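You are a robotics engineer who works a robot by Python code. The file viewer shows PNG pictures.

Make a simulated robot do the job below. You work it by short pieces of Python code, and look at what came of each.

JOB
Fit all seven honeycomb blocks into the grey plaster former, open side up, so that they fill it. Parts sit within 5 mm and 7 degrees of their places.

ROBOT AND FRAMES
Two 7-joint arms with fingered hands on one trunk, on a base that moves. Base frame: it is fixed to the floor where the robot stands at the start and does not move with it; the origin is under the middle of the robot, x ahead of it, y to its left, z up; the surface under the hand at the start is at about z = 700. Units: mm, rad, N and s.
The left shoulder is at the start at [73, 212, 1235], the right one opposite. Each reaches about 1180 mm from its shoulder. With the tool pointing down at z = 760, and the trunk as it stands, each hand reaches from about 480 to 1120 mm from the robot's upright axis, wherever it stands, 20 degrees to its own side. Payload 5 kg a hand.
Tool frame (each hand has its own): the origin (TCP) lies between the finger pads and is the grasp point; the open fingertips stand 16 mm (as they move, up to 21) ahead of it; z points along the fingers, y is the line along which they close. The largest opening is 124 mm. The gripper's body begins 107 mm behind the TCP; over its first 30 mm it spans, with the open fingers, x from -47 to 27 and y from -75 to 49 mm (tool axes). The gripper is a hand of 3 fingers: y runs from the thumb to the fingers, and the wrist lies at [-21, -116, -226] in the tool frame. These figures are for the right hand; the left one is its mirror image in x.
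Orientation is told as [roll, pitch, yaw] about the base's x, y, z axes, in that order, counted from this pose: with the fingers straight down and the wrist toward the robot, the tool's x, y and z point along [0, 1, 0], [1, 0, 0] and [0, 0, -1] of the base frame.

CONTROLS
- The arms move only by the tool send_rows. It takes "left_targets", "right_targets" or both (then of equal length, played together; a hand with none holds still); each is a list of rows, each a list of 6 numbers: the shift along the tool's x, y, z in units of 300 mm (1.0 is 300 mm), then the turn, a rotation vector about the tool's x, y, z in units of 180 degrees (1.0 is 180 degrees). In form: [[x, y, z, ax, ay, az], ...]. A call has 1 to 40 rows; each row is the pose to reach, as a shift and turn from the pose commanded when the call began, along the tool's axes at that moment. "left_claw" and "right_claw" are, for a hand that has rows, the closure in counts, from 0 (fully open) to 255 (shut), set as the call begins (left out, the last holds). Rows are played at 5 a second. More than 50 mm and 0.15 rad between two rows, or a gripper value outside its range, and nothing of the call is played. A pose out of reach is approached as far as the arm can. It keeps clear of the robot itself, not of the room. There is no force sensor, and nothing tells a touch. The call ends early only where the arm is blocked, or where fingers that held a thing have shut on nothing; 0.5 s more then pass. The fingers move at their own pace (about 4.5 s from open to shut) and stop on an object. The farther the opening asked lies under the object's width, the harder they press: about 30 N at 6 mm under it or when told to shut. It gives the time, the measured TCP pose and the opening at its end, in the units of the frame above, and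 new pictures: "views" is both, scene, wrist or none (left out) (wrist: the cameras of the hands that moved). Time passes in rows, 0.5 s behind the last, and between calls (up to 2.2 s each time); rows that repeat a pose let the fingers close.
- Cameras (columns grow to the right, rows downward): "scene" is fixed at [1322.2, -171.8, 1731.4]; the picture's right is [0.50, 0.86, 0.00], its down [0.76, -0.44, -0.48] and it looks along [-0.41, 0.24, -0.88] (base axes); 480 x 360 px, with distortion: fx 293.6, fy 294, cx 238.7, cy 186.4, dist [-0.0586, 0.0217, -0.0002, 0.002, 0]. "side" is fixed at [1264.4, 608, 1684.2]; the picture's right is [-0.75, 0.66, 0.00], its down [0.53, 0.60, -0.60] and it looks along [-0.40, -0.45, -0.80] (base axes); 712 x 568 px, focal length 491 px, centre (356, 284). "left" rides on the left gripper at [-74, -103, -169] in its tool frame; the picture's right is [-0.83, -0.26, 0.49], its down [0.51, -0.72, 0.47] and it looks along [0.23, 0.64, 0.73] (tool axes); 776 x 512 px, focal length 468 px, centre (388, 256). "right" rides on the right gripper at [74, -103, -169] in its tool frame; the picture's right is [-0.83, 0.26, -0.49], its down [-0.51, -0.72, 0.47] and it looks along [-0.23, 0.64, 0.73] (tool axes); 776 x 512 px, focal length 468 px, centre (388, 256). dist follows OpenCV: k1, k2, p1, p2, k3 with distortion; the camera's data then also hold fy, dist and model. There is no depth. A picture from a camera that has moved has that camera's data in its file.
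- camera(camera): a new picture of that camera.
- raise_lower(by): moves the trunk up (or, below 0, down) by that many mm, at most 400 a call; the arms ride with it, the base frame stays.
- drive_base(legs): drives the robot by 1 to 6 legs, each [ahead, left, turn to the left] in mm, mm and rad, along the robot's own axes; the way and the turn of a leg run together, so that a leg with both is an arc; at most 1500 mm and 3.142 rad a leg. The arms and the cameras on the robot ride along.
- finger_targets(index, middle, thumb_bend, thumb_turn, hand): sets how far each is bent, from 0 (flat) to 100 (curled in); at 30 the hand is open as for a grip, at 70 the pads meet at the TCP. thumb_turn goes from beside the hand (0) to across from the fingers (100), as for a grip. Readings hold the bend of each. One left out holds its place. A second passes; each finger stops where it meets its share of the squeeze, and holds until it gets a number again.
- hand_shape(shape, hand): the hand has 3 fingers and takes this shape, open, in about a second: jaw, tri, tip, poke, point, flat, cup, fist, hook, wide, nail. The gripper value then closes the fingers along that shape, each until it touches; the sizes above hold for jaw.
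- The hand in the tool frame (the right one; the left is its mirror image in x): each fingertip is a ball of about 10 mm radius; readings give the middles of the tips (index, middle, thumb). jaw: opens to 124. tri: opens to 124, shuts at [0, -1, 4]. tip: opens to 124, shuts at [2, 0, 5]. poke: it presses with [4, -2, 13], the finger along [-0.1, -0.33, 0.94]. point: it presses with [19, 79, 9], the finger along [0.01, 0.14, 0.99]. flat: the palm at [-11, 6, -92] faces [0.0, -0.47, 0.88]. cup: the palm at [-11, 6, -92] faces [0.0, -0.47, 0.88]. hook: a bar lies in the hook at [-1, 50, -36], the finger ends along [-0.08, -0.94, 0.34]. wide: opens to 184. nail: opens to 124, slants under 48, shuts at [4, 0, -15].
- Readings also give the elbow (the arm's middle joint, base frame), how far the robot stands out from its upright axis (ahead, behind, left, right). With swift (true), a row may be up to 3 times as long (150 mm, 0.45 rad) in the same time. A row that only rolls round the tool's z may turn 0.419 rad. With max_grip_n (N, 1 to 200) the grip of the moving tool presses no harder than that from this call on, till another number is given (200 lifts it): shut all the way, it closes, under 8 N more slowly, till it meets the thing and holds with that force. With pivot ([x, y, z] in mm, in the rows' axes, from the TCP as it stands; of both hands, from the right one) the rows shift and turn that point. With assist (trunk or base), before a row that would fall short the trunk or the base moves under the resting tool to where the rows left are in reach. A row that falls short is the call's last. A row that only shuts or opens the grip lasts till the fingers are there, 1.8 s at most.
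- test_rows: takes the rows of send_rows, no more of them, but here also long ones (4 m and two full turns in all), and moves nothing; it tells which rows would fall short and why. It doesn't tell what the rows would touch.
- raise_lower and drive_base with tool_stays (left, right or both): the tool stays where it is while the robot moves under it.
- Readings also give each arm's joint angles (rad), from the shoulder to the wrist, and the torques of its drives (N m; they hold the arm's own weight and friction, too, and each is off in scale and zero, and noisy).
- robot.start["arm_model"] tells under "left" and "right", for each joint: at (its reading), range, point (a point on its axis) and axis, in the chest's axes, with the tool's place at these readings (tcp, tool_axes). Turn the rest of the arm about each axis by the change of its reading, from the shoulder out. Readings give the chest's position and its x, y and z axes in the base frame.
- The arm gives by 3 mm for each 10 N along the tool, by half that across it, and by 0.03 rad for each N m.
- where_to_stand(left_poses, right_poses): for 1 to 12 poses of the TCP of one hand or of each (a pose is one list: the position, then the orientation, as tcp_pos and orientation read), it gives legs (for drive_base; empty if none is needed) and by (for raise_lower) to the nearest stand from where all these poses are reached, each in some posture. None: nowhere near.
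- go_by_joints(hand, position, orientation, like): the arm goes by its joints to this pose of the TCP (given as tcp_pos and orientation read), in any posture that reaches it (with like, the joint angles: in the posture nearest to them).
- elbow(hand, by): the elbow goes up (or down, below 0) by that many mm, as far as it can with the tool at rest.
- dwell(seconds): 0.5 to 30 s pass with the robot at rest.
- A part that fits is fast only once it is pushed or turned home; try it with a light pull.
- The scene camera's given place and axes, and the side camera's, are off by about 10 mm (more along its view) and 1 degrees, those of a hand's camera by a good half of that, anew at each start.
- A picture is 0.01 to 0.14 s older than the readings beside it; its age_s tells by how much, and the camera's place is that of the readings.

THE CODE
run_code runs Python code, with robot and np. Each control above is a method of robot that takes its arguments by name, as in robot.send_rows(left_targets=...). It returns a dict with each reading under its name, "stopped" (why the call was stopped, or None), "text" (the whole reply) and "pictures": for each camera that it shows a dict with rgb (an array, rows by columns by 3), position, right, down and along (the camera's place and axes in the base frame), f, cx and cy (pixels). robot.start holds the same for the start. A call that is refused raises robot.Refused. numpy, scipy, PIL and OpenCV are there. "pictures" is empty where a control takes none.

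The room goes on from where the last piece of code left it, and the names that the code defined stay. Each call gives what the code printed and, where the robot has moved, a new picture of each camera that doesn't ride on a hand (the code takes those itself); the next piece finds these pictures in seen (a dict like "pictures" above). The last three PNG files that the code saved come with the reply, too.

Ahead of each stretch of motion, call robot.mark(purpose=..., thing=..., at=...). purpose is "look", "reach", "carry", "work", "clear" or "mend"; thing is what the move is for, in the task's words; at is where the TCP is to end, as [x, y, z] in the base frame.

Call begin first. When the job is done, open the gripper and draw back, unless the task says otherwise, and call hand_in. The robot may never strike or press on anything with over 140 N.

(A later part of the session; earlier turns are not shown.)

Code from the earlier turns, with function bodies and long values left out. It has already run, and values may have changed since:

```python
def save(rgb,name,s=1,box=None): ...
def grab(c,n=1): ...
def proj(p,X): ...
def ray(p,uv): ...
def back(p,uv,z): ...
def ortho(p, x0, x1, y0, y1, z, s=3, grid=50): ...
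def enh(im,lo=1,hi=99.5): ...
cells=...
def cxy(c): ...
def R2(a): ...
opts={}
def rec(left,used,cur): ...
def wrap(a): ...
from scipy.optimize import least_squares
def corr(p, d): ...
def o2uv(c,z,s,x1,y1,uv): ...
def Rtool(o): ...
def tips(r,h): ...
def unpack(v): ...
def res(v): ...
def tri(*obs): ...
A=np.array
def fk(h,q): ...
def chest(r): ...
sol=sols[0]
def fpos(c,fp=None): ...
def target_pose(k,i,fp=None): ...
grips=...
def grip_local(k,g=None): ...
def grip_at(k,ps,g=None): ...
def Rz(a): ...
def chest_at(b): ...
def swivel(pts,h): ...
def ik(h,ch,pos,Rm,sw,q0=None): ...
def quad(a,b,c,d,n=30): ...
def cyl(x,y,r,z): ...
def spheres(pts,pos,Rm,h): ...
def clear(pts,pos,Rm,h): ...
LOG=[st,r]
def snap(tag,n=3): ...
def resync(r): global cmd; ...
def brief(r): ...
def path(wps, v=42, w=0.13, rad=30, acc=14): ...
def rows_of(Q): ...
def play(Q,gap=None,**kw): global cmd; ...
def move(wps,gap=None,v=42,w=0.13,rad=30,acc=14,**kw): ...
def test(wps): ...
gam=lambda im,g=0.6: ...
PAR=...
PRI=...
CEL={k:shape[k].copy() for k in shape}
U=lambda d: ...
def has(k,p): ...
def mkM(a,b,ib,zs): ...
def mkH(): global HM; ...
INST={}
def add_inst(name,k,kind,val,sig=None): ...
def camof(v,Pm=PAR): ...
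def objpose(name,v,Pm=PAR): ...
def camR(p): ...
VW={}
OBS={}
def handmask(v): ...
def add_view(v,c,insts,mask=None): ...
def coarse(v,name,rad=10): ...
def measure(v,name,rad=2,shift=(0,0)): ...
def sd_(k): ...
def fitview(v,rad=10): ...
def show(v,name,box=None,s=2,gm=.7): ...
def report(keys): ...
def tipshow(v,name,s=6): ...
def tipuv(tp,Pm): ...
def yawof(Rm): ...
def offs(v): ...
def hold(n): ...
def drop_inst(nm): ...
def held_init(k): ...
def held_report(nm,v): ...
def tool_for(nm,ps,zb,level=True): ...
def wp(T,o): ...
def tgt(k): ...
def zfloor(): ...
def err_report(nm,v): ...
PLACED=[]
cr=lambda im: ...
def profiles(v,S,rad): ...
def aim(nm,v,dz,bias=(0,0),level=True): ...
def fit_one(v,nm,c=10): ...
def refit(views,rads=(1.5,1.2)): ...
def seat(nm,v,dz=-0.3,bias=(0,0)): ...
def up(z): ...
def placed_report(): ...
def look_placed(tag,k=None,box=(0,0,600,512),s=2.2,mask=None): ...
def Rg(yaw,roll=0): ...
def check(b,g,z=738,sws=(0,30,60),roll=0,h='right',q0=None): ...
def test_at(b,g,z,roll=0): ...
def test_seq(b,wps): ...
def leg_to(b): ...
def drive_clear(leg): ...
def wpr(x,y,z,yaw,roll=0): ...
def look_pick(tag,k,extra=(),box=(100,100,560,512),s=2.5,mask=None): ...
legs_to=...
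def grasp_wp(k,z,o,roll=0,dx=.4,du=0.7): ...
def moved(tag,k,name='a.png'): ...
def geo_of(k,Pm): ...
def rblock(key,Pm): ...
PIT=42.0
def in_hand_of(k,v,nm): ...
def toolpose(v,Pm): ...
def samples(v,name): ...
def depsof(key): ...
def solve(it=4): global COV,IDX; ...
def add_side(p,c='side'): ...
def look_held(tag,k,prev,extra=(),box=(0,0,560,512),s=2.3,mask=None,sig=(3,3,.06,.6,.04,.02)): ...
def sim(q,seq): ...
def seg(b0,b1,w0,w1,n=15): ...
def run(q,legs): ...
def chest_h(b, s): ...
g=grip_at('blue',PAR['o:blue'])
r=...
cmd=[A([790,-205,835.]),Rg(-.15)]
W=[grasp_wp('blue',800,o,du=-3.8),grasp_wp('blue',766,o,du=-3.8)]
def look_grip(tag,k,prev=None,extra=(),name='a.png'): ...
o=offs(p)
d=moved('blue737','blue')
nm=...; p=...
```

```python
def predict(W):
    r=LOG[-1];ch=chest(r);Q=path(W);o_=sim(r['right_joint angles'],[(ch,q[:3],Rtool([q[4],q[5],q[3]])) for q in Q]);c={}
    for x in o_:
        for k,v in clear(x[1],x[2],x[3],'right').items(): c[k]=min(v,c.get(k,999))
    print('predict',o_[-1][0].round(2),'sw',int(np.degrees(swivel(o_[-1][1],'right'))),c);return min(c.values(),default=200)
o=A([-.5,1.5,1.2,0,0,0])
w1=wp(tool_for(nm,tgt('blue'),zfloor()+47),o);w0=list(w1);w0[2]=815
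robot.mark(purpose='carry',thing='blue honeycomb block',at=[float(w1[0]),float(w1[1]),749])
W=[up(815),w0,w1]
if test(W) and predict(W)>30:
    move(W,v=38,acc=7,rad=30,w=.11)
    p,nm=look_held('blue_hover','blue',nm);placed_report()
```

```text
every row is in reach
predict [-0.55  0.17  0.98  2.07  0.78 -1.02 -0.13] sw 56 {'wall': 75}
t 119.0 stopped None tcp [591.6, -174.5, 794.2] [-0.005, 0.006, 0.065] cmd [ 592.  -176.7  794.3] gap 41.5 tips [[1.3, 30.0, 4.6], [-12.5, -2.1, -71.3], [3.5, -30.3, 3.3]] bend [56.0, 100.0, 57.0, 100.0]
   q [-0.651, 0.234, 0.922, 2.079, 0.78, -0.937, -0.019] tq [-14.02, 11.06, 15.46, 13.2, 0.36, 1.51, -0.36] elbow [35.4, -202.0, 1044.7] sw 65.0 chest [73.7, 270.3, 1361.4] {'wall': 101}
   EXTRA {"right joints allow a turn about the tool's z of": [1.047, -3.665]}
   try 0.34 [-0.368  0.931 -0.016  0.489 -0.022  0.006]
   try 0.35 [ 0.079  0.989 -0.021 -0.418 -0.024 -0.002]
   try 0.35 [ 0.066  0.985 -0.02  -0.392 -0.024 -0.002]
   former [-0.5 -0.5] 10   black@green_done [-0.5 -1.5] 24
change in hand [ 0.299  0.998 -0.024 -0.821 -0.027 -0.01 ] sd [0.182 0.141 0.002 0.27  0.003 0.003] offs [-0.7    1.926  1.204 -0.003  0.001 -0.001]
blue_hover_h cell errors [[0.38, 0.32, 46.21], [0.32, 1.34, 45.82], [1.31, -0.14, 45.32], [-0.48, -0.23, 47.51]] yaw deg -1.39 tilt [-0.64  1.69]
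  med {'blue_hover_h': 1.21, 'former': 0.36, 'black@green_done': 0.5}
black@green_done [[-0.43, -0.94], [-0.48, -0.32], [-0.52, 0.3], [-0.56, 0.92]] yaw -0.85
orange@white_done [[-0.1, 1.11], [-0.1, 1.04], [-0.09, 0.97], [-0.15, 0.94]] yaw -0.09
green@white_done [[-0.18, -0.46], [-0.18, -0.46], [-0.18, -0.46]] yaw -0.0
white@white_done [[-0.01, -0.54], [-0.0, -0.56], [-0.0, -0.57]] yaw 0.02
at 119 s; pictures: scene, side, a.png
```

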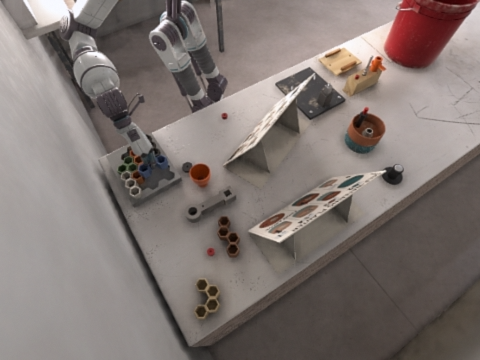

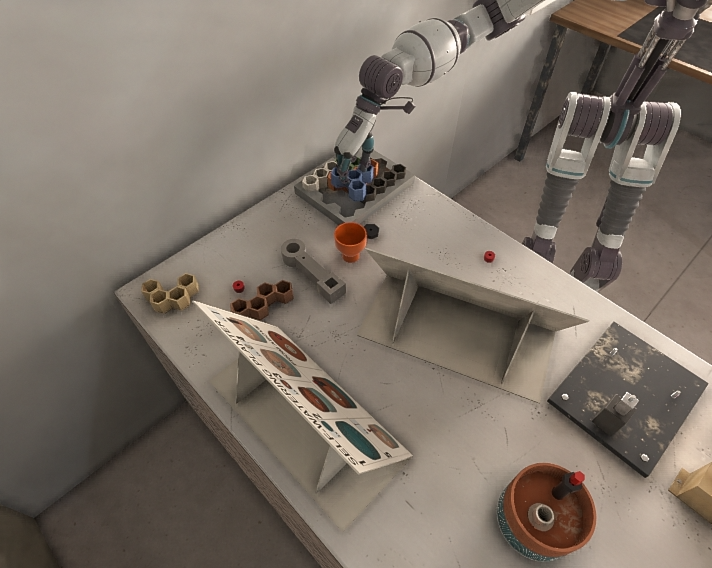

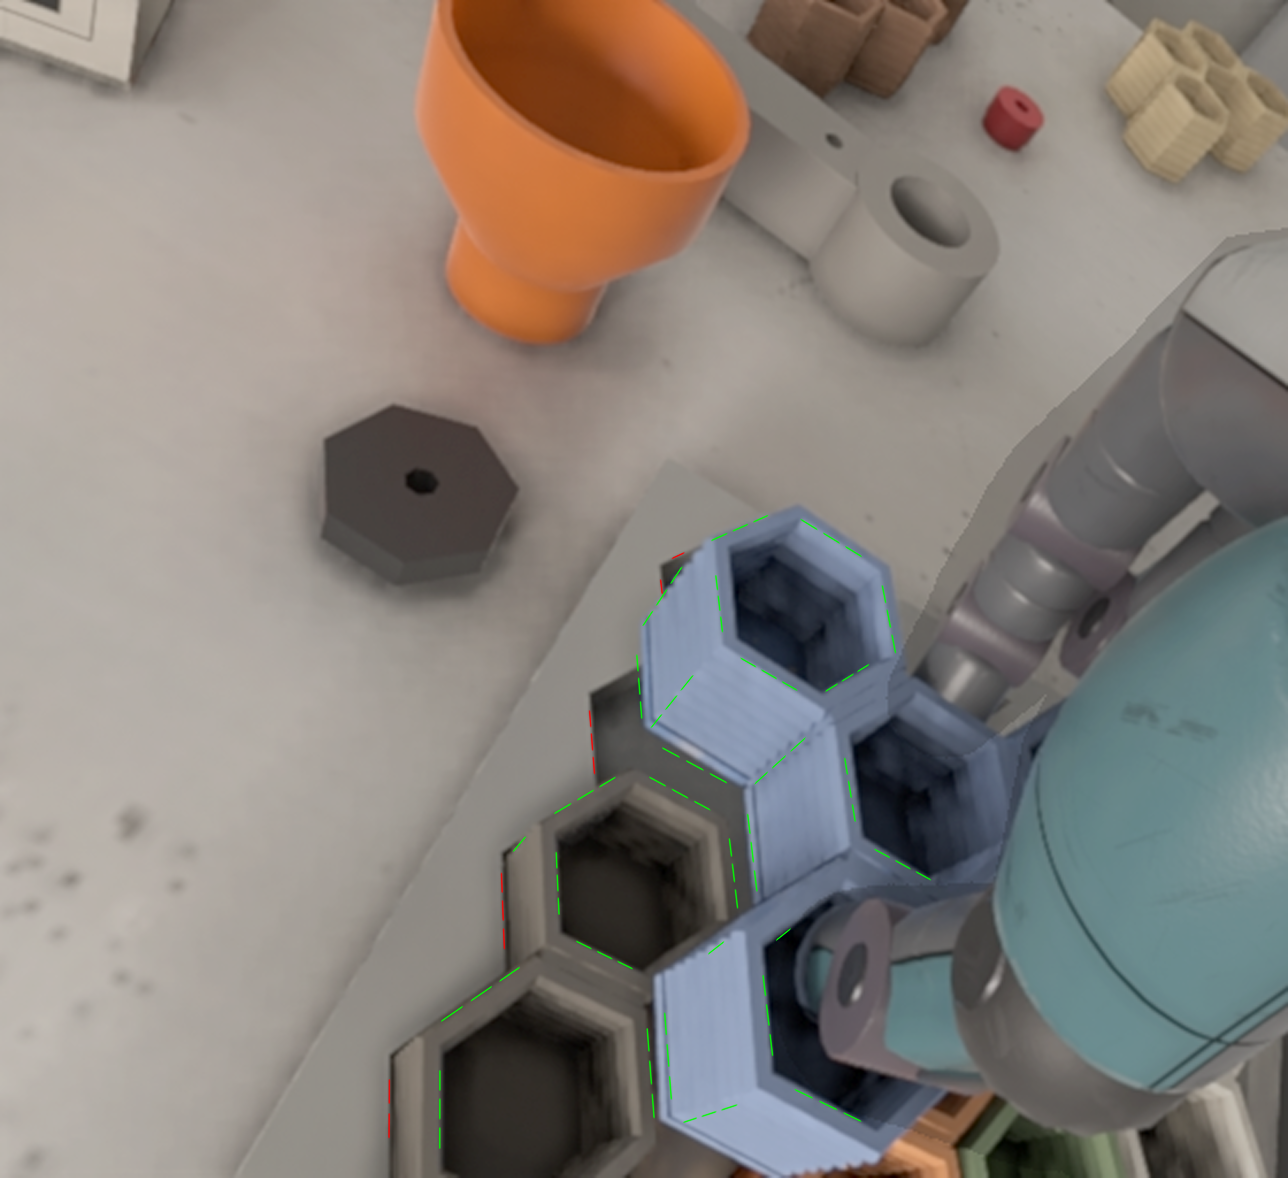

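```python
def fit_one(v,nm,c=10):
    key=(v['tag'],nm);x0=PRI['o:'+nm][0].copy();best=None
    starts=[(x0,0,(2,1.5,1.5,1,1)),(x0,c,(6,4,3,2,1.5,1,1))]
    if len(x0)==6:
        for dy in (-.04,0,.04):
            for dr in (.05,0,-.05):
                x=x0.copy();x[:2]=R2(dy)@x[:2];x[2]+=dy;x[4]+=dr;starts.append((x,c,(4,3,2,1.5,1,1)))
    for i,(xs,cc,rads) in enumerate(starts):
        if i>=2 and best and best[0]>.8: break
        PAR['o:'+nm]=xs.copy();sh=coarse(v,nm,cc) if cc else (0,0)
        for rad in rads:
            measure(v,nm,rad,sh);sh=(0,0)
            if key not in OBS: break
            if rad>1.6:
                m=OBS[key][4]!='bot';OBS[key]=[a[m] for a in OBS[key]]
            def f(x):
                Q=dict(PAR);Q['o:'+nm]=x;return np.r_[rblock(key,Q),(x-PRI['o:'+nm][0])/PRI['o:'+nm][1]*rad]
            PAR['o:'+nm]=least_squares(f,PAR['o:'+nm],loss='cauchy',f_scale=max(rad,1.5),x_scale='jac').x
        if key not in OBS: continue
        sc=np.exp(-.5*(rblock(key,PAR)*OBS[key][3]/.4)**2).sum()/len(samples(v,nm));print(round(sc,2),end=' ')
        if best is None or sc>best[0]: best=(sc,PAR['o:'+nm].copy(),OBS[key])
    if best: PAR['o:'+nm]=best[1];OBS[key]=best[2];print('best',best[1]-x0)
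    else: PAR['o:'+nm]=x0;print('NO FIT')
fit_one(p,nm);v=VW['blue_hover_side']
p['insts']+=['yellow'];measure(p,'yellow',2.5,coarse(p,'yellow',5))
fitview(v,0);solve(2);refit([p,v]);err_report(nm,p);print(PAR['o:'+nm]-PAR['o:blue_grip_h']);placed_report()
show(p,'a.png',(140,190,490,512),3.5);show(v,'b.png',(290,135,420,235),9)
```

```text
0.35 0.45 0.87 best [-0.183  0.686 -0.058  0.186  0.013  0.001]
blue_hover_h cell errors [[-0.28, 1.39, 46.71], [-0.4, 3.85, 46.72], [1.9, 0.27, 47.09], [-2.35, 0.07, 46.33]] yaw deg -3.35 tilt [ 0.03 -0.6 ]
[-0.054  0.615 -0.057 -0.045  0.014  0.   ]
black@green_done [[-0.43, -0.92], [-0.47, -0.31], [-0.52, 0.31], [-0.56, 0.93]] yaw -0.84
orange@white_done [[-0.11, 1.12], [-0.1, 1.05], [-0.1, 0.98], [-0.15, 0.94]] yaw -0.1
green@white_done [[-0.18, -0.46], [-0.18, -0.46], [-0.18, -0.46]] yaw -0.0
white@white_done [[-0.01, -0.55], [-0.01, -0.55], [-0.01, -0.56]] yaw 0.01
at 119 s; pictures: a.png, b.png
```

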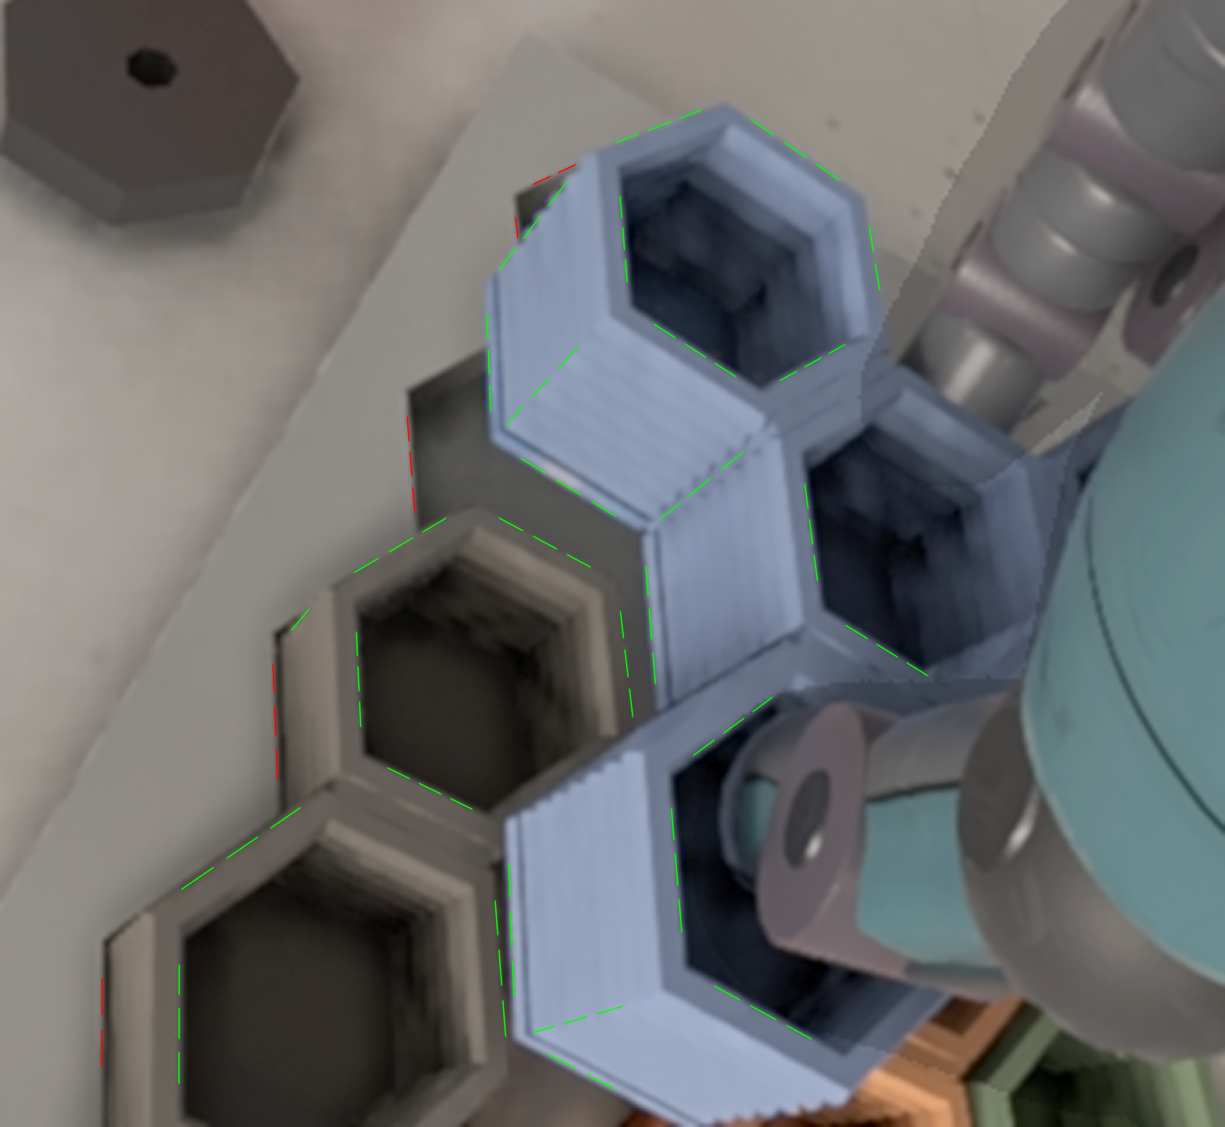

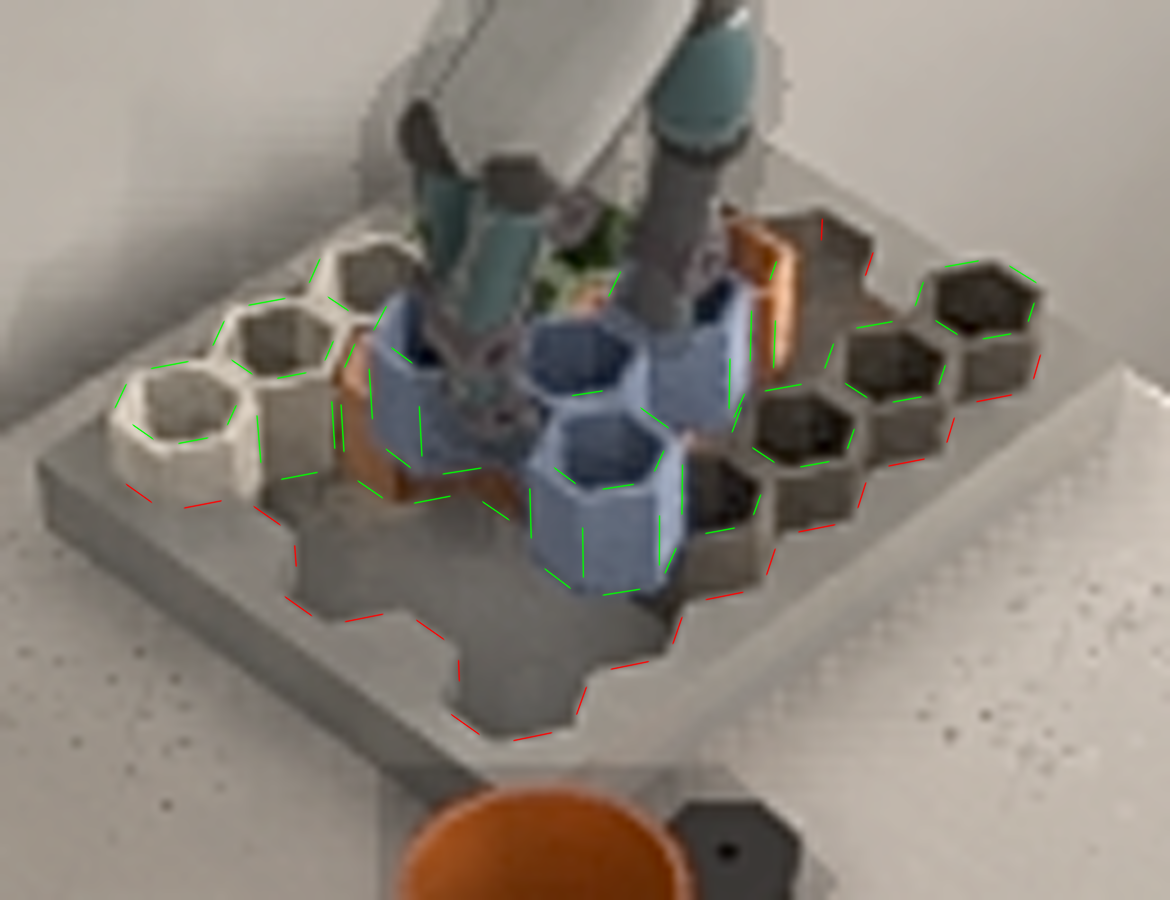

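```python
def gaps(k,ps,walls=True):
    T=tgt(k);cc=opts[k][sol[k]][grips[k][0]][1];fp=PAR['o:former'];disp={}
    for n2 in PLACED:
        k2=INST[n2][0]
        for c in sol[k2]: disp[c]=(PAR['o:'+n2],tgt(k2))
    D=lambda o,T,X:o[:2]+R2(o[2]-T[2])@(X-T[:2])-X;out=[]
    for c in cc:
        for d,dc in zip(range(0,360,60),[(0,-2),(-1,-1),(-1,1),(0,2),(1,1),(1,-1)]):
            c2=(c[0]+dc[0],c[1]+dc[1]);n=R2(fp[2])@U(d)
            for s in(-30,30):
                X=fpos(c,fp)+R2(fp[2])@U(d+s)*23.1
                if c2 not in cells:
                    if walls: out.append(.97-D(ps,T,X)@n)
                elif c2 in disp and c2 not in cc: out.append(2-(D(ps,T,X)-D(*disp[c2],X))@n)
    return A(out)
from scipy.optimize import minimize
def best_tgt(k,walls=True):
    T=tgt(k);f=lambda x:np.log(np.exp(-4*gaps(k,T+x*[1,1,.02],walls)).sum())+.15*x@x
    x=minimize(f,np.zeros(3)).x*[1,1,.02];print('best',x,'min gap',gaps(k,T+x,walls).min().round(2));return T+x
def cur_gap(nm,v):
    t,Rm=objpose(nm,v);ps=A([t[0],t[1],np.arctan2(Rm[1,0],Rm[0,0])]);k=INST[nm][0];g=(gaps(k,ps,False).min().round(2),gaps(k,ps).min().round(2));print('gap now (blocks, all)',g);return g
def aimT(nm,v,dz,T): return wp(tool_for(nm,T,zfloor()+dz),offs(v))
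TB=best_tgt('blue')
move([aimT(nm,p,42.5,TB)],v=3,acc=2,w=0.03)
p,nm=look_held('blue_top','blue',nm,box=(140,190,490,512),s=3.5);cur_gap(nm,p)
```

```text
best [ 0.046 -0.098 -0.002] min gap 0.84
t 119.8 stopped None tcp [591.5, -175.0, 791.8] [-0.012, -0.002, 0.121] cmd [ 592.5 -178.   790.1] gap 40.1 tips [[1.2, 31.0, 5.2], [-12.5, -2.1, -71.3], [0.1, -30.2, 3.2]] bend [56.0, 100.0, 57.0, 100.0]
   q [-0.672, 0.253, 0.913, 2.059, 0.827, -0.904, -0.08] tq [-13.17, 11.41, 15.11, 13.15, 0.28, 1.64, -0.35] elbow [36.8, -207.7, 1050.3] sw 67.0 chest [73.8, 270.3, 1361.3] {'wall': 93}
   EXTRA {"right joints allow a turn about the tool's z of": [1.047, -3.665]}
0.84 0.84 best [ 0.256 -0.566  0.023 -0.053 -0.009  0.012]
   former [-3.   1.5] 14   black@green_done [-3.  2.] 28
change in hand [ 0.231 -0.553  0.022 -0.006 -0.009  0.013] sd [0.155 0.132 0.001 0.203 0.002 0.002] offs [-0.31   1.213  1.237  0.001 -0.006 -0.002]
blue_top_h cell errors [[0.49, -1.61, 42.82], [0.56, -2.4, 43.07], [-0.24, -1.27, 42.47], [1.15, -1.14, 42.92]] yaw deg 1.09 tilt [0.31 0.39]
  med {'blue_top_h': 0.3, 'former': 0.49, 'black@green_done': 0.55}
gap now (blocks, all) (np.float64(-1.42), np.float64(-1.42))
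at 120 s; pictures: scene, side, a.png
```

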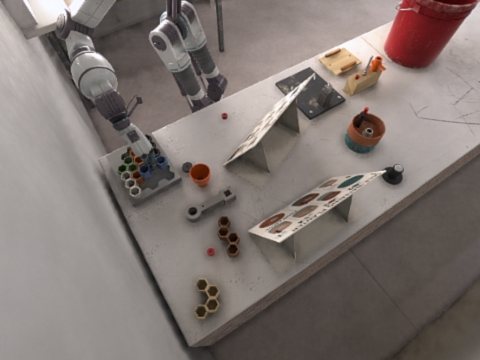

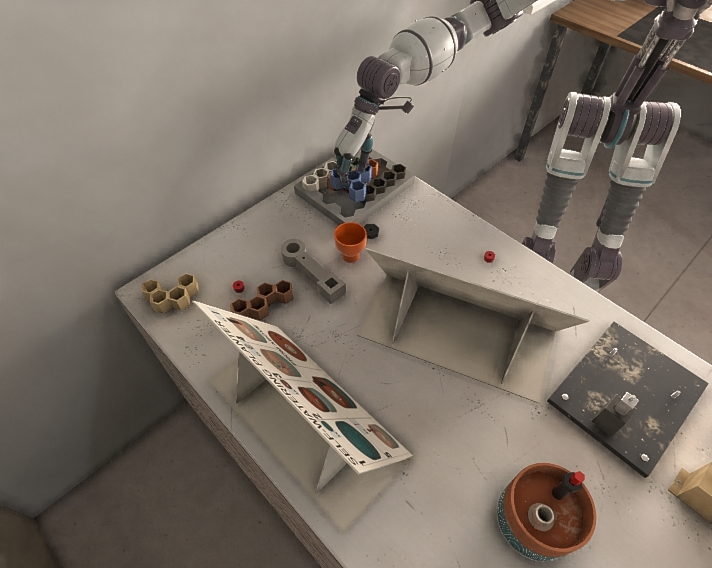

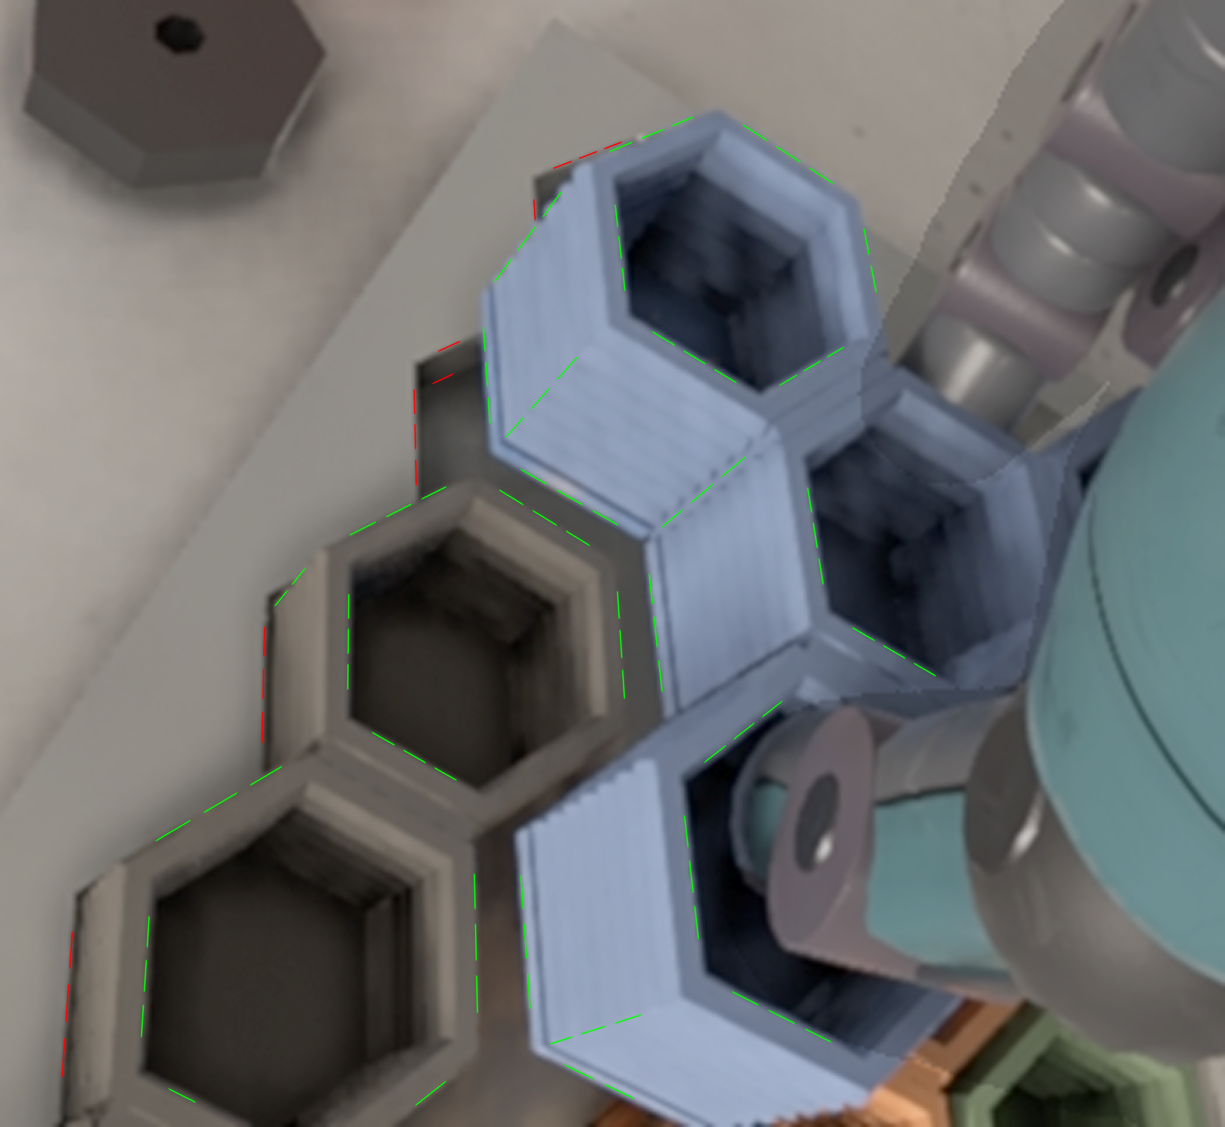

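```python
move([aimT(nm,p,41.3,TB)],v=3,acc=3,w=0.03)
p,nm=look_held('blue_top2','blue',nm,box=(140,190,490,512),s=3.5);g_=cur_gap(nm,p)
if g_[0]>0.15:
    move([up(cmd[0][2]-6)],v=4,acc=3)
    p,nm=look_held('blue_mid','blue',nm,box=(140,190,490,512),s=3.5);g_=cur_gap(nm,p)
```

```text
t 120.3 stopped None tcp [591.6, -176.0, 789.5] [-0.008, -0.001, 0.102] cmd [ 591.8 -176.7  788.5] gap 40.1 tips [[1.2, 31.0, 5.2], [-12.5, -2.1, -71.3], [0.1, -30.2, 3.2]] bend [56.0, 100.0, 57.0, 100.0]
   q [-0.663, 0.244, 0.913, 2.063, 0.808, -0.909, -0.063] tq [-14.08, 11.46, 15.2, 12.92, 0.26, 1.5, -0.3] elbow [37.5, -206.0, 1048.6] sw 66.0 chest [75.3, 272.1, 1360.8] {'wall': 98}
   EXTRA {"right joints allow a turn about the tool's z of": [1.047, -3.665]}
0.84 0.84 best [ 0.011  0.006  0.    -0.009  0.001 -0.   ]
   former [-0.5 -0.5] 14   black@green_done [-0.5 -1.5] 29
change in hand [ 0.022 -0.003  0.    -0.027  0.001 -0.   ] sd [0.153 0.13  0.001 0.2   0.002 0.002] offs [-0.276  0.649  1.13  -0.003  0.     0.001]
blue_top2_h cell errors [[-0.06, -0.8, 41.14], [-0.05, -0.87, 41.38], [-0.13, -0.76, 40.91], [0.0, -0.75, 41.14]] yaw deg 0.1 tilt [0.3 0.2]
  med {'blue_top2_h': 0.24, 'former': 0.24, 'black@green_done': 0.45}
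gap now (blocks, all) (np.float64(0.21), np.float64(0.21))
t 121.0 stopped None tcp [591.6, -175.5, 784.3] [-0.01, 0.0, 0.102] cmd [ 591.8 -176.7  782.5] gap 40.1 tips [[1.2, 31.0, 5.2], [-12.5, -2.1, -71.3], [0.1, -30.2, 3.2]] bend [56.0, 100.0, 57.0, 100.0]
   q [-0.658, 0.243, 0.904, 2.053, 0.803, -0.901, -0.068] tq [-13.5, 11.55, 15.66, 13.09, 0.14, 1.76, -0.33] elbow [37.5, -202.1, 1045.6] sw 66.0 chest [75.4, 272.2, 1360.8] {'wall': 99}
   EXTRA {"right joints allow a turn about the tool's z of": [1.047, -3.665]}
0.83 0.83 best [ 0.055 -0.019 -0.002 -0.032  0.008 -0.001]
   former [0.5 0. ] 15   black@green_done [1. 0.] 31
change in hand [ 0.046 -0.017 -0.002 -0.032  0.008 -0.001] sd [0.153 0.129 0.001 0.202 0.002 0.002] offs [-0.257  0.576  1.596 -0.004  0.001  0.001]
blue_mid_h cell errors [[-0.05, -0.62, 35.58], [-0.05, -0.61, 35.83], [-0.04, -0.62, 35.6], [-0.05, -0.62, 35.32]] yaw deg -0.01 tilt [ 0.36 -0.19]
  med {'blue_mid_h': 0.42, 'former': 0.39, 'black@green_done': 1.03}
gap now (blocks, all) (np.float64(0.44), np.float64(0.44))
at 121 s; pictures: scene, side, a.png
```

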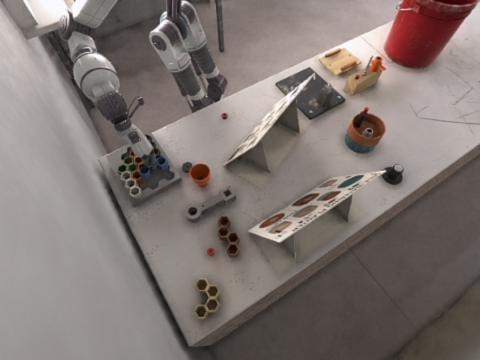

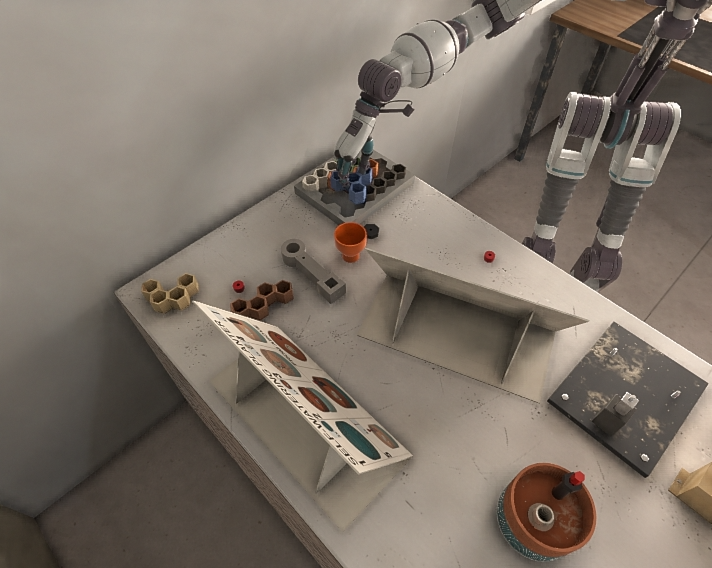

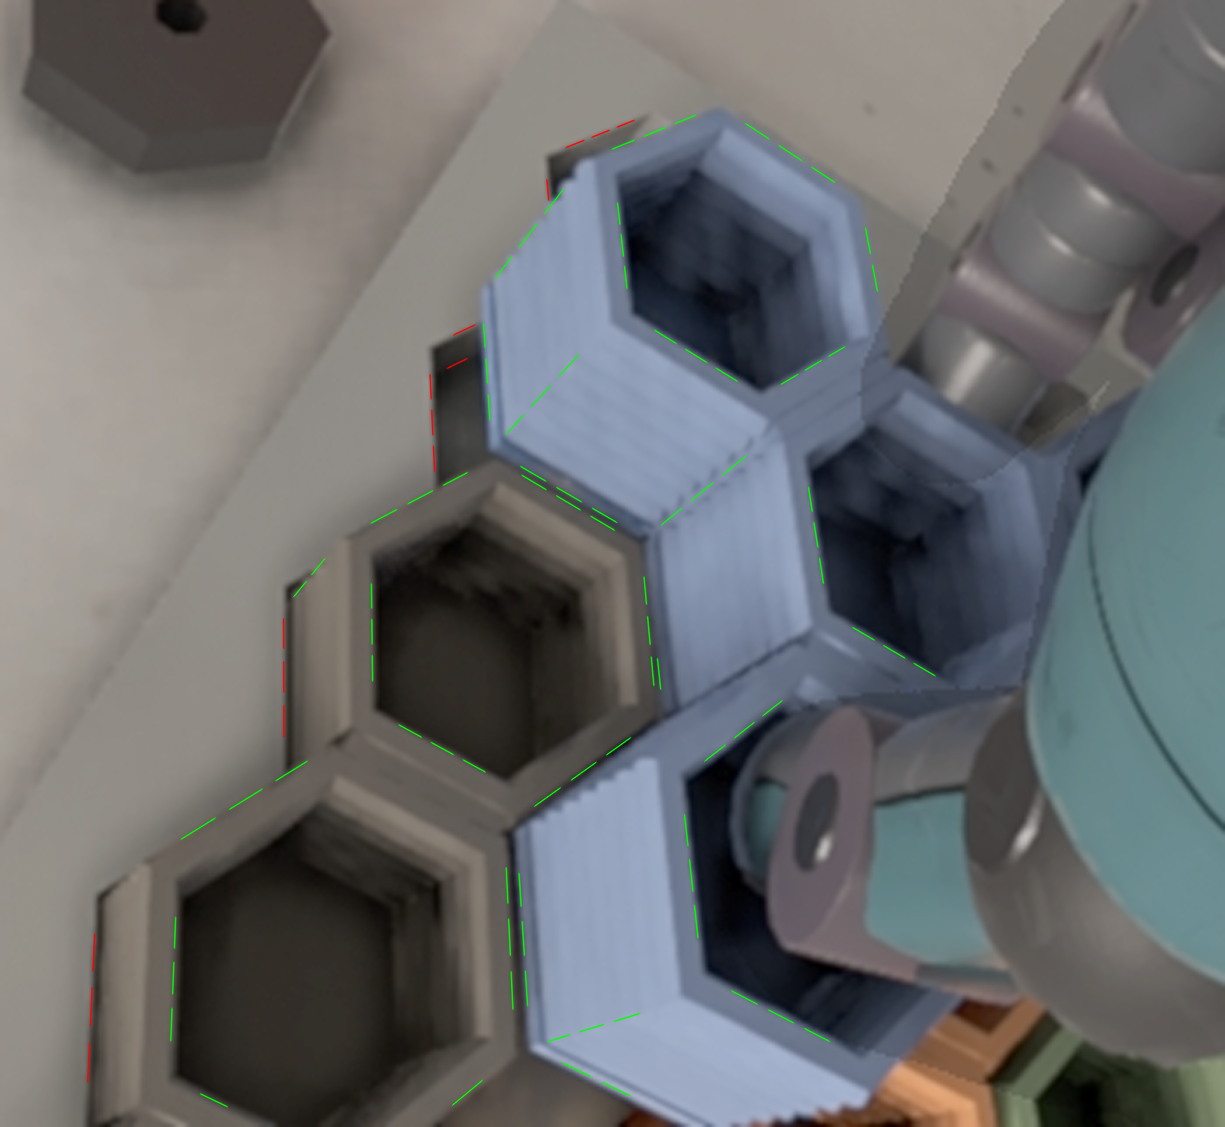

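```python
def zmean(nm,v):
    t,Rm=objpose(nm,v);return (t+Rm@np.r_[CEL[INST[nm][0]].mean(0)*PIT,0])[2]-zfloor(),np.degrees(np.linalg.norm(Rm[:2,2]))
move([seat(nm,p,dz=13,bias=(0,-0.4))],v=5,acc=2.5)
p,nm=look_held('blue_in','blue',nm,box=(140,190,490,512),s=3.5);z,tl=zmean(nm,p)
if z<15 and tl<1.6:
    move([seat(nm,p,dz=0,bias=(-.5,0))],v=4,acc=2)
    p,nm=look_held('blue_down','blue',nm,box=(140,190,490,512),s=3.5);z,tl=zmean(nm,p)
    if z<2:
        robot.mark(purpose='clear',thing='blue honeycomb block',at=[592,-175,800])
        play(hold(1),gap=50.5)
        move([up(800)],v=25,acc=6)
        p=look_placed('blue_done','blue');v=add_side(p);solve(2);refit([p,v]);placed_report();show(v,'b.png',(290,135,420,235),9)
```

```text
t 122.7 stopped None tcp [590.4, -175.9, 761.3] [-0.01, 0.0, 0.102] cmd [ 591.8 -176.4  760. ] gap 40.1 tips [[1.2, 31.0, 5.2], [-12.5, -2.1, -71.3], [0.1, -30.2, 3.2]] bend [56.0, 100.0, 57.0, 100.0]
   q [-0.642, 0.236, 0.876, 2.012, 0.789, -0.866, -0.087] tq [-13.87, 12.5, 14.94, 13.21, 0.39, 1.63, -0.36] elbow [37.1, -198.6, 1041.5] sw 66.0 chest [75.4, 272.1, 1360.8] {'wall': 101}
   EXTRA {"right joints allow a turn about the tool's z of": [0.873, -3.665]}
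0.93 0.93 best [-0.033 -0.039  0.001  0.028 -0.007  0.001]
   former [-0.5  1. ] 19   black@green_done [0. 2.] 33
change in hand [-0.017 -0.042  0.002  0.014 -0.007  0.001] sd [0.161 0.129 0.001 0.214 0.003 0.002] offs [-0.413  0.686  1.154 -0.005 -0.     0.001]
blue_in_h cell errors [[-0.13, -0.57, 12.56], [-0.12, -0.61, 12.77], [-0.16, -0.56, 12.31], [-0.09, -0.55, 12.61]] yaw deg 0.05 tilt [0.26 0.25]
  med {'blue_in_h': 0.29, 'former': 0.4, 'black@green_done': 0.5}
t 124.0 stopped None tcp [590.9, -174.8, 749.3] [-0.012, 0.0, 0.101] cmd [ 591.4 -175.9  747.4] gap 40.1 tips [[1.2, 31.0, 5.2], [-12.5, -2.1, -71.3], [-0.3, -29.3, 2.9]] bend [56.0, 100.0, 58.0, 100.0]
   q [-0.632, 0.23, 0.862, 1.991, 0.78, -0.845, -0.098] tq [-13.75, 11.46, 14.06, 13.51, 0.65, 1.31, -0.34] elbow [38.7, -191.9, 1036.1] sw 66.0 chest [75.3, 272.0, 1360.9] {'wall': 103}
   EXTRA {"right joints allow a turn about the tool's z of": [0.873, -3.84]}
0.93 0.93 best [ 0.101 -0.429  0.026  0.013  0.004 -0.006]
   former [-0.5 -2. ] 27   black@green_done [-1.  -3.5] 32
change in hand [ 0.109 -0.427  0.026  0.002  0.004 -0.007] sd [0.188 0.135 0.002 0.255 0.003 0.004] offs [-0.11   0.755  1.159 -0.004  0.001 -0.   ]
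blue_down_h cell errors [[0.09, -0.25, 0.02], [0.18, -1.31, -0.02], [-0.88, 0.2, 0.06], [0.96, 0.36, 0.02]] yaw deg 1.45 tilt [-0.05 -0.04]
  med {'blue_down_h': 0.3, 'former': 0.42, 'black@green_done': 0.88}
t 125.5 stopped None tcp [590.7, -174.6, 749.7] [-0.013, 0.0, 0.104] cmd [ 591.4 -175.9  747.4] gap 49.7 tips [[-0.1, 34.9, 5.0], [-11.6, -3.6, -60.7], [-0.1, -36.3, 2.5]] bend [53.0, 95.0, 53.0, 100.0]
   q [-0.634, 0.232, 0.862, 1.993, 0.782, -0.846, -0.098] tq [-13.43, 11.62, 14.35, 12.41, 0.35, 1.36, -0.34] elbow [39.5, -192.9, 1035.4] sw 66.0 chest [75.2, 272.2, 1360.8] {'wall': 103}
   EXTRA {"right joints allow a turn about the tool's z of": [0.873, -3.84]}
t 126.9 stopped None tcp [591.0, -175.0, 800.7] [-0.013, 0.0, 0.104] cmd [ 591.4 -175.9  800. ] gap 49.7 tips [[-0.1, 34.9, 5.0], [-12.1, -4.3, -57.5], [-0.1, -36.3, 2.5]] bend [53.0, 93.0, 53.0, 100.0]
   q [-0.675, 0.251, 0.922, 2.082, 0.81, -0.92, -0.045] tq [-14.33, 11.4, 14.68, 12.16, 0.34, 1.36, -0.3] elbow [33.3, -211.9, 1056.5] sw 66.0 chest [75.2, 272.2, 1360.9] {'wall': 97}
   EXTRA {"right joints allow a turn about the tool's z of": [1.047, -3.665]}
  coarse blue_done former [-1.  0.] 37
  coarse blue_done black@blue_done [-1.5  0. ] 28
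  coarse blue_done blue@blue_done [-1.   0.5] 46
geo [ 42.004   0.999   4.656  39.938 699.826  30.031  12.013  -0.059] +- [0.009 0.022 0.032 0.025 0.135 0.035 0.035 0.01 ]
o:former [ 654.61  -131.827    0.078] +- [0.124 0.128 0.001]
black@blue_done [[-0.42, -0.68], [-0.45, -0.38], [-0.47, -0.09], [-0.49, 0.2]] yaw -0.4
orange@blue_done [[-0.15, 1.24], [-0.14, 1.11], [-0.13, 0.98], [-0.23, 0.9]] yaw -0.18
green@blue_done [[-0.07, -0.48], [-0.07, -0.49], [-0.07, -0.49]] yaw 0.01
white@blue_done [[-0.18, -0.59], [-0.19, -0.51], [-0.2, -0.43]] yaw -0.11
blue@blue_done [[-0.12, -0.16], [-0.03, -1.14], [-1.01, 0.25], [0.69, 0.4]] yaw 1.34
black@blue_done [[-0.42, -0.69], [-0.45, -0.37], [-0.47, -0.05], [-0.49, 0.28]] yaw -0.44
orange@blue_done [[0.56, 0.14], [0.58, -0.22], [0.61, -0.58], [0.32, -0.78]] yaw -0.49
green@blue_done [[-0.07, -0.5], [-0.06, -0.5], [-0.07, -0.5]] yaw 0.0
white@blue_done [[-0.66, -0.76], [-0.66, -0.72], [-0.66, -0.68]] yaw -0.05
blue@blue_done [[-0.13, -0.16], [-0.04, -1.14], [-1.02, 0.25], [0.67, 0.4]] yaw 1.34
at 127 s; pictures: scene, side, a.png, b.png
```

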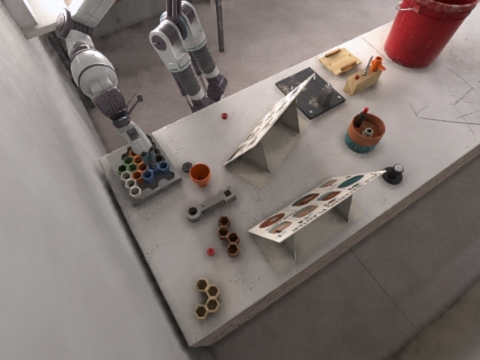

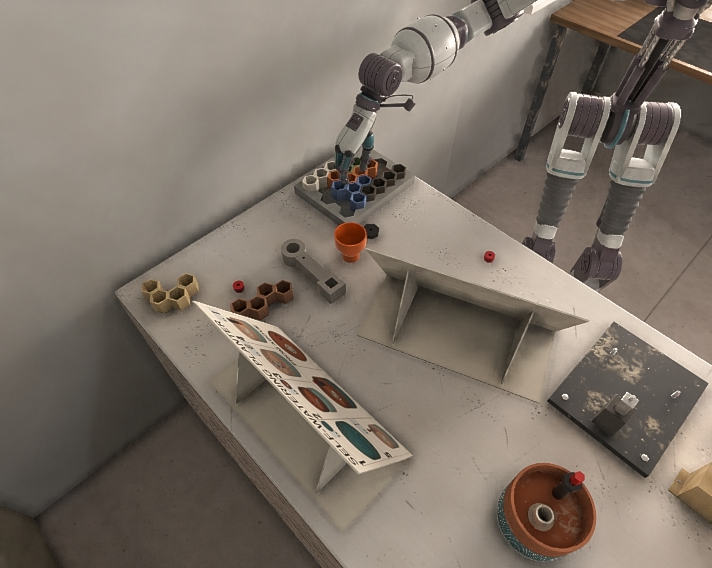

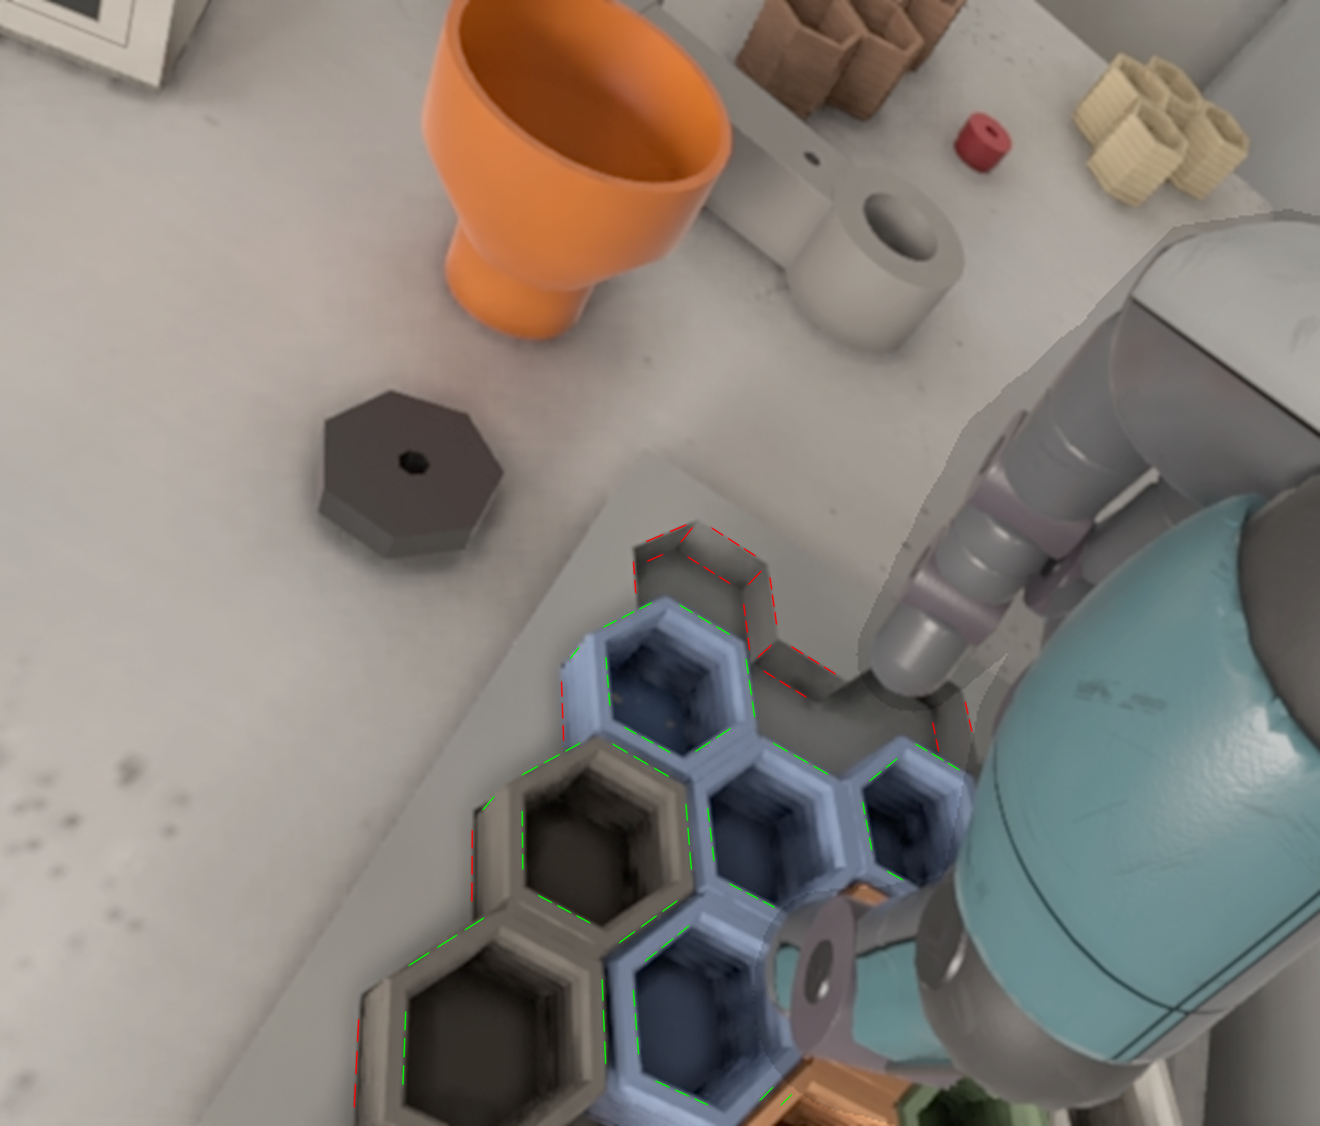

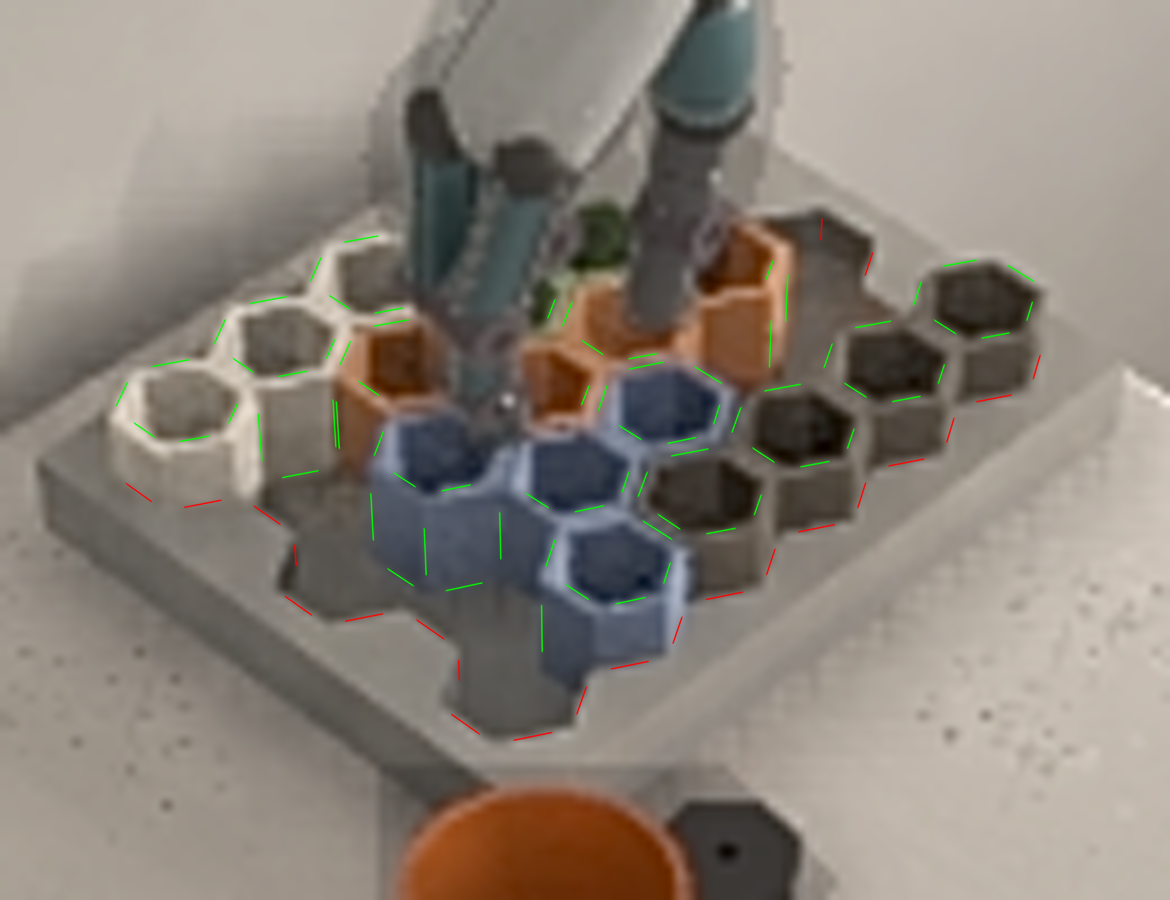

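```python
def grasp_wp(k,z,o,roll=0,dx=.4,du=0.7,dyaw=0):
    g=grip_at(k,PAR['o:'+k]);Rm=Rg(g[2]+dyaw,roll);return wp((A([g[0],g[1],z])+Rm@A([-dx,du,0]),Rm),o)
g=grip_at('brown',PAR['o:brown'])
robot.mark(purpose='reach',thing='brown honeycomb block',at=[float(g[0]),float(g[1]),737])
o=A([-.5,1.5,1.5,0,0,0]);BR=dict(roll=.07,dx=.7,du=-.2,dyaw=-.02)
W=[[740,-135,835,-.05],grasp_wp('brown',825,o,**BR),grasp_wp('brown',766,o,**BR)]
c=grip_at('brown',tgt('brown'));W2=W+[grasp_wp('brown',840,o,**BR),[800,-165,840,-1.0],wpr(c[0],c[1],820,c[2]-.02,.07),wpr(c[0],c[1],750,c[2]-.02,.07)]
if test(W2) and predict(W2)>30:
    move(W,gap=83,rad=40,acc=10)
    p=look_pick('brown766','brown')
```

```text
every row is in reach
predict [-0.04  0.12  0.86  1.92 -0.38 -1.73  1.47] sw 20 {'wall': 97, 'funnel': 72, 'card2': 77, 'card1': 109, 'table': 95}
t 130.2 stopped None tcp [993.9, -45.6, 765.1] [0.068, -0.003, -0.227] cmd [995.1 -46.9 764.5] gap 79.6 tips [[0.7, 50.7, 5.7], [-12.1, -4.3, -57.5], [-0.1, -52.5, 2.7]] bend [43.0, 93.0, 45.0, 100.0]
   q [0.253, 0.623, 0.473, 1.326, 0.347, -1.037, 0.417] tq [19.58, 29.58, 11.69, 14.69, -0.18, 1.46, -0.27] elbow [434.2, -93.7, 979.5] sw 35.0 chest [75.7, 272.4, 1360.6] {'card1': 108, 'card2': 74, 'funnel': 104}
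   EXTRA {"right joints allow a turn about the tool's z of": [2.094, -1.745]}
  coarse brown766 brown [1.5 1.5] 65
o:brown [1049.231  -56.611    2.595] +- [0.2   0.265 0.001]
offs [-0.373  1.982  0.702 -0.003 -0.002  0.005]
at 130 s; pictures: scene, side, a.png
```

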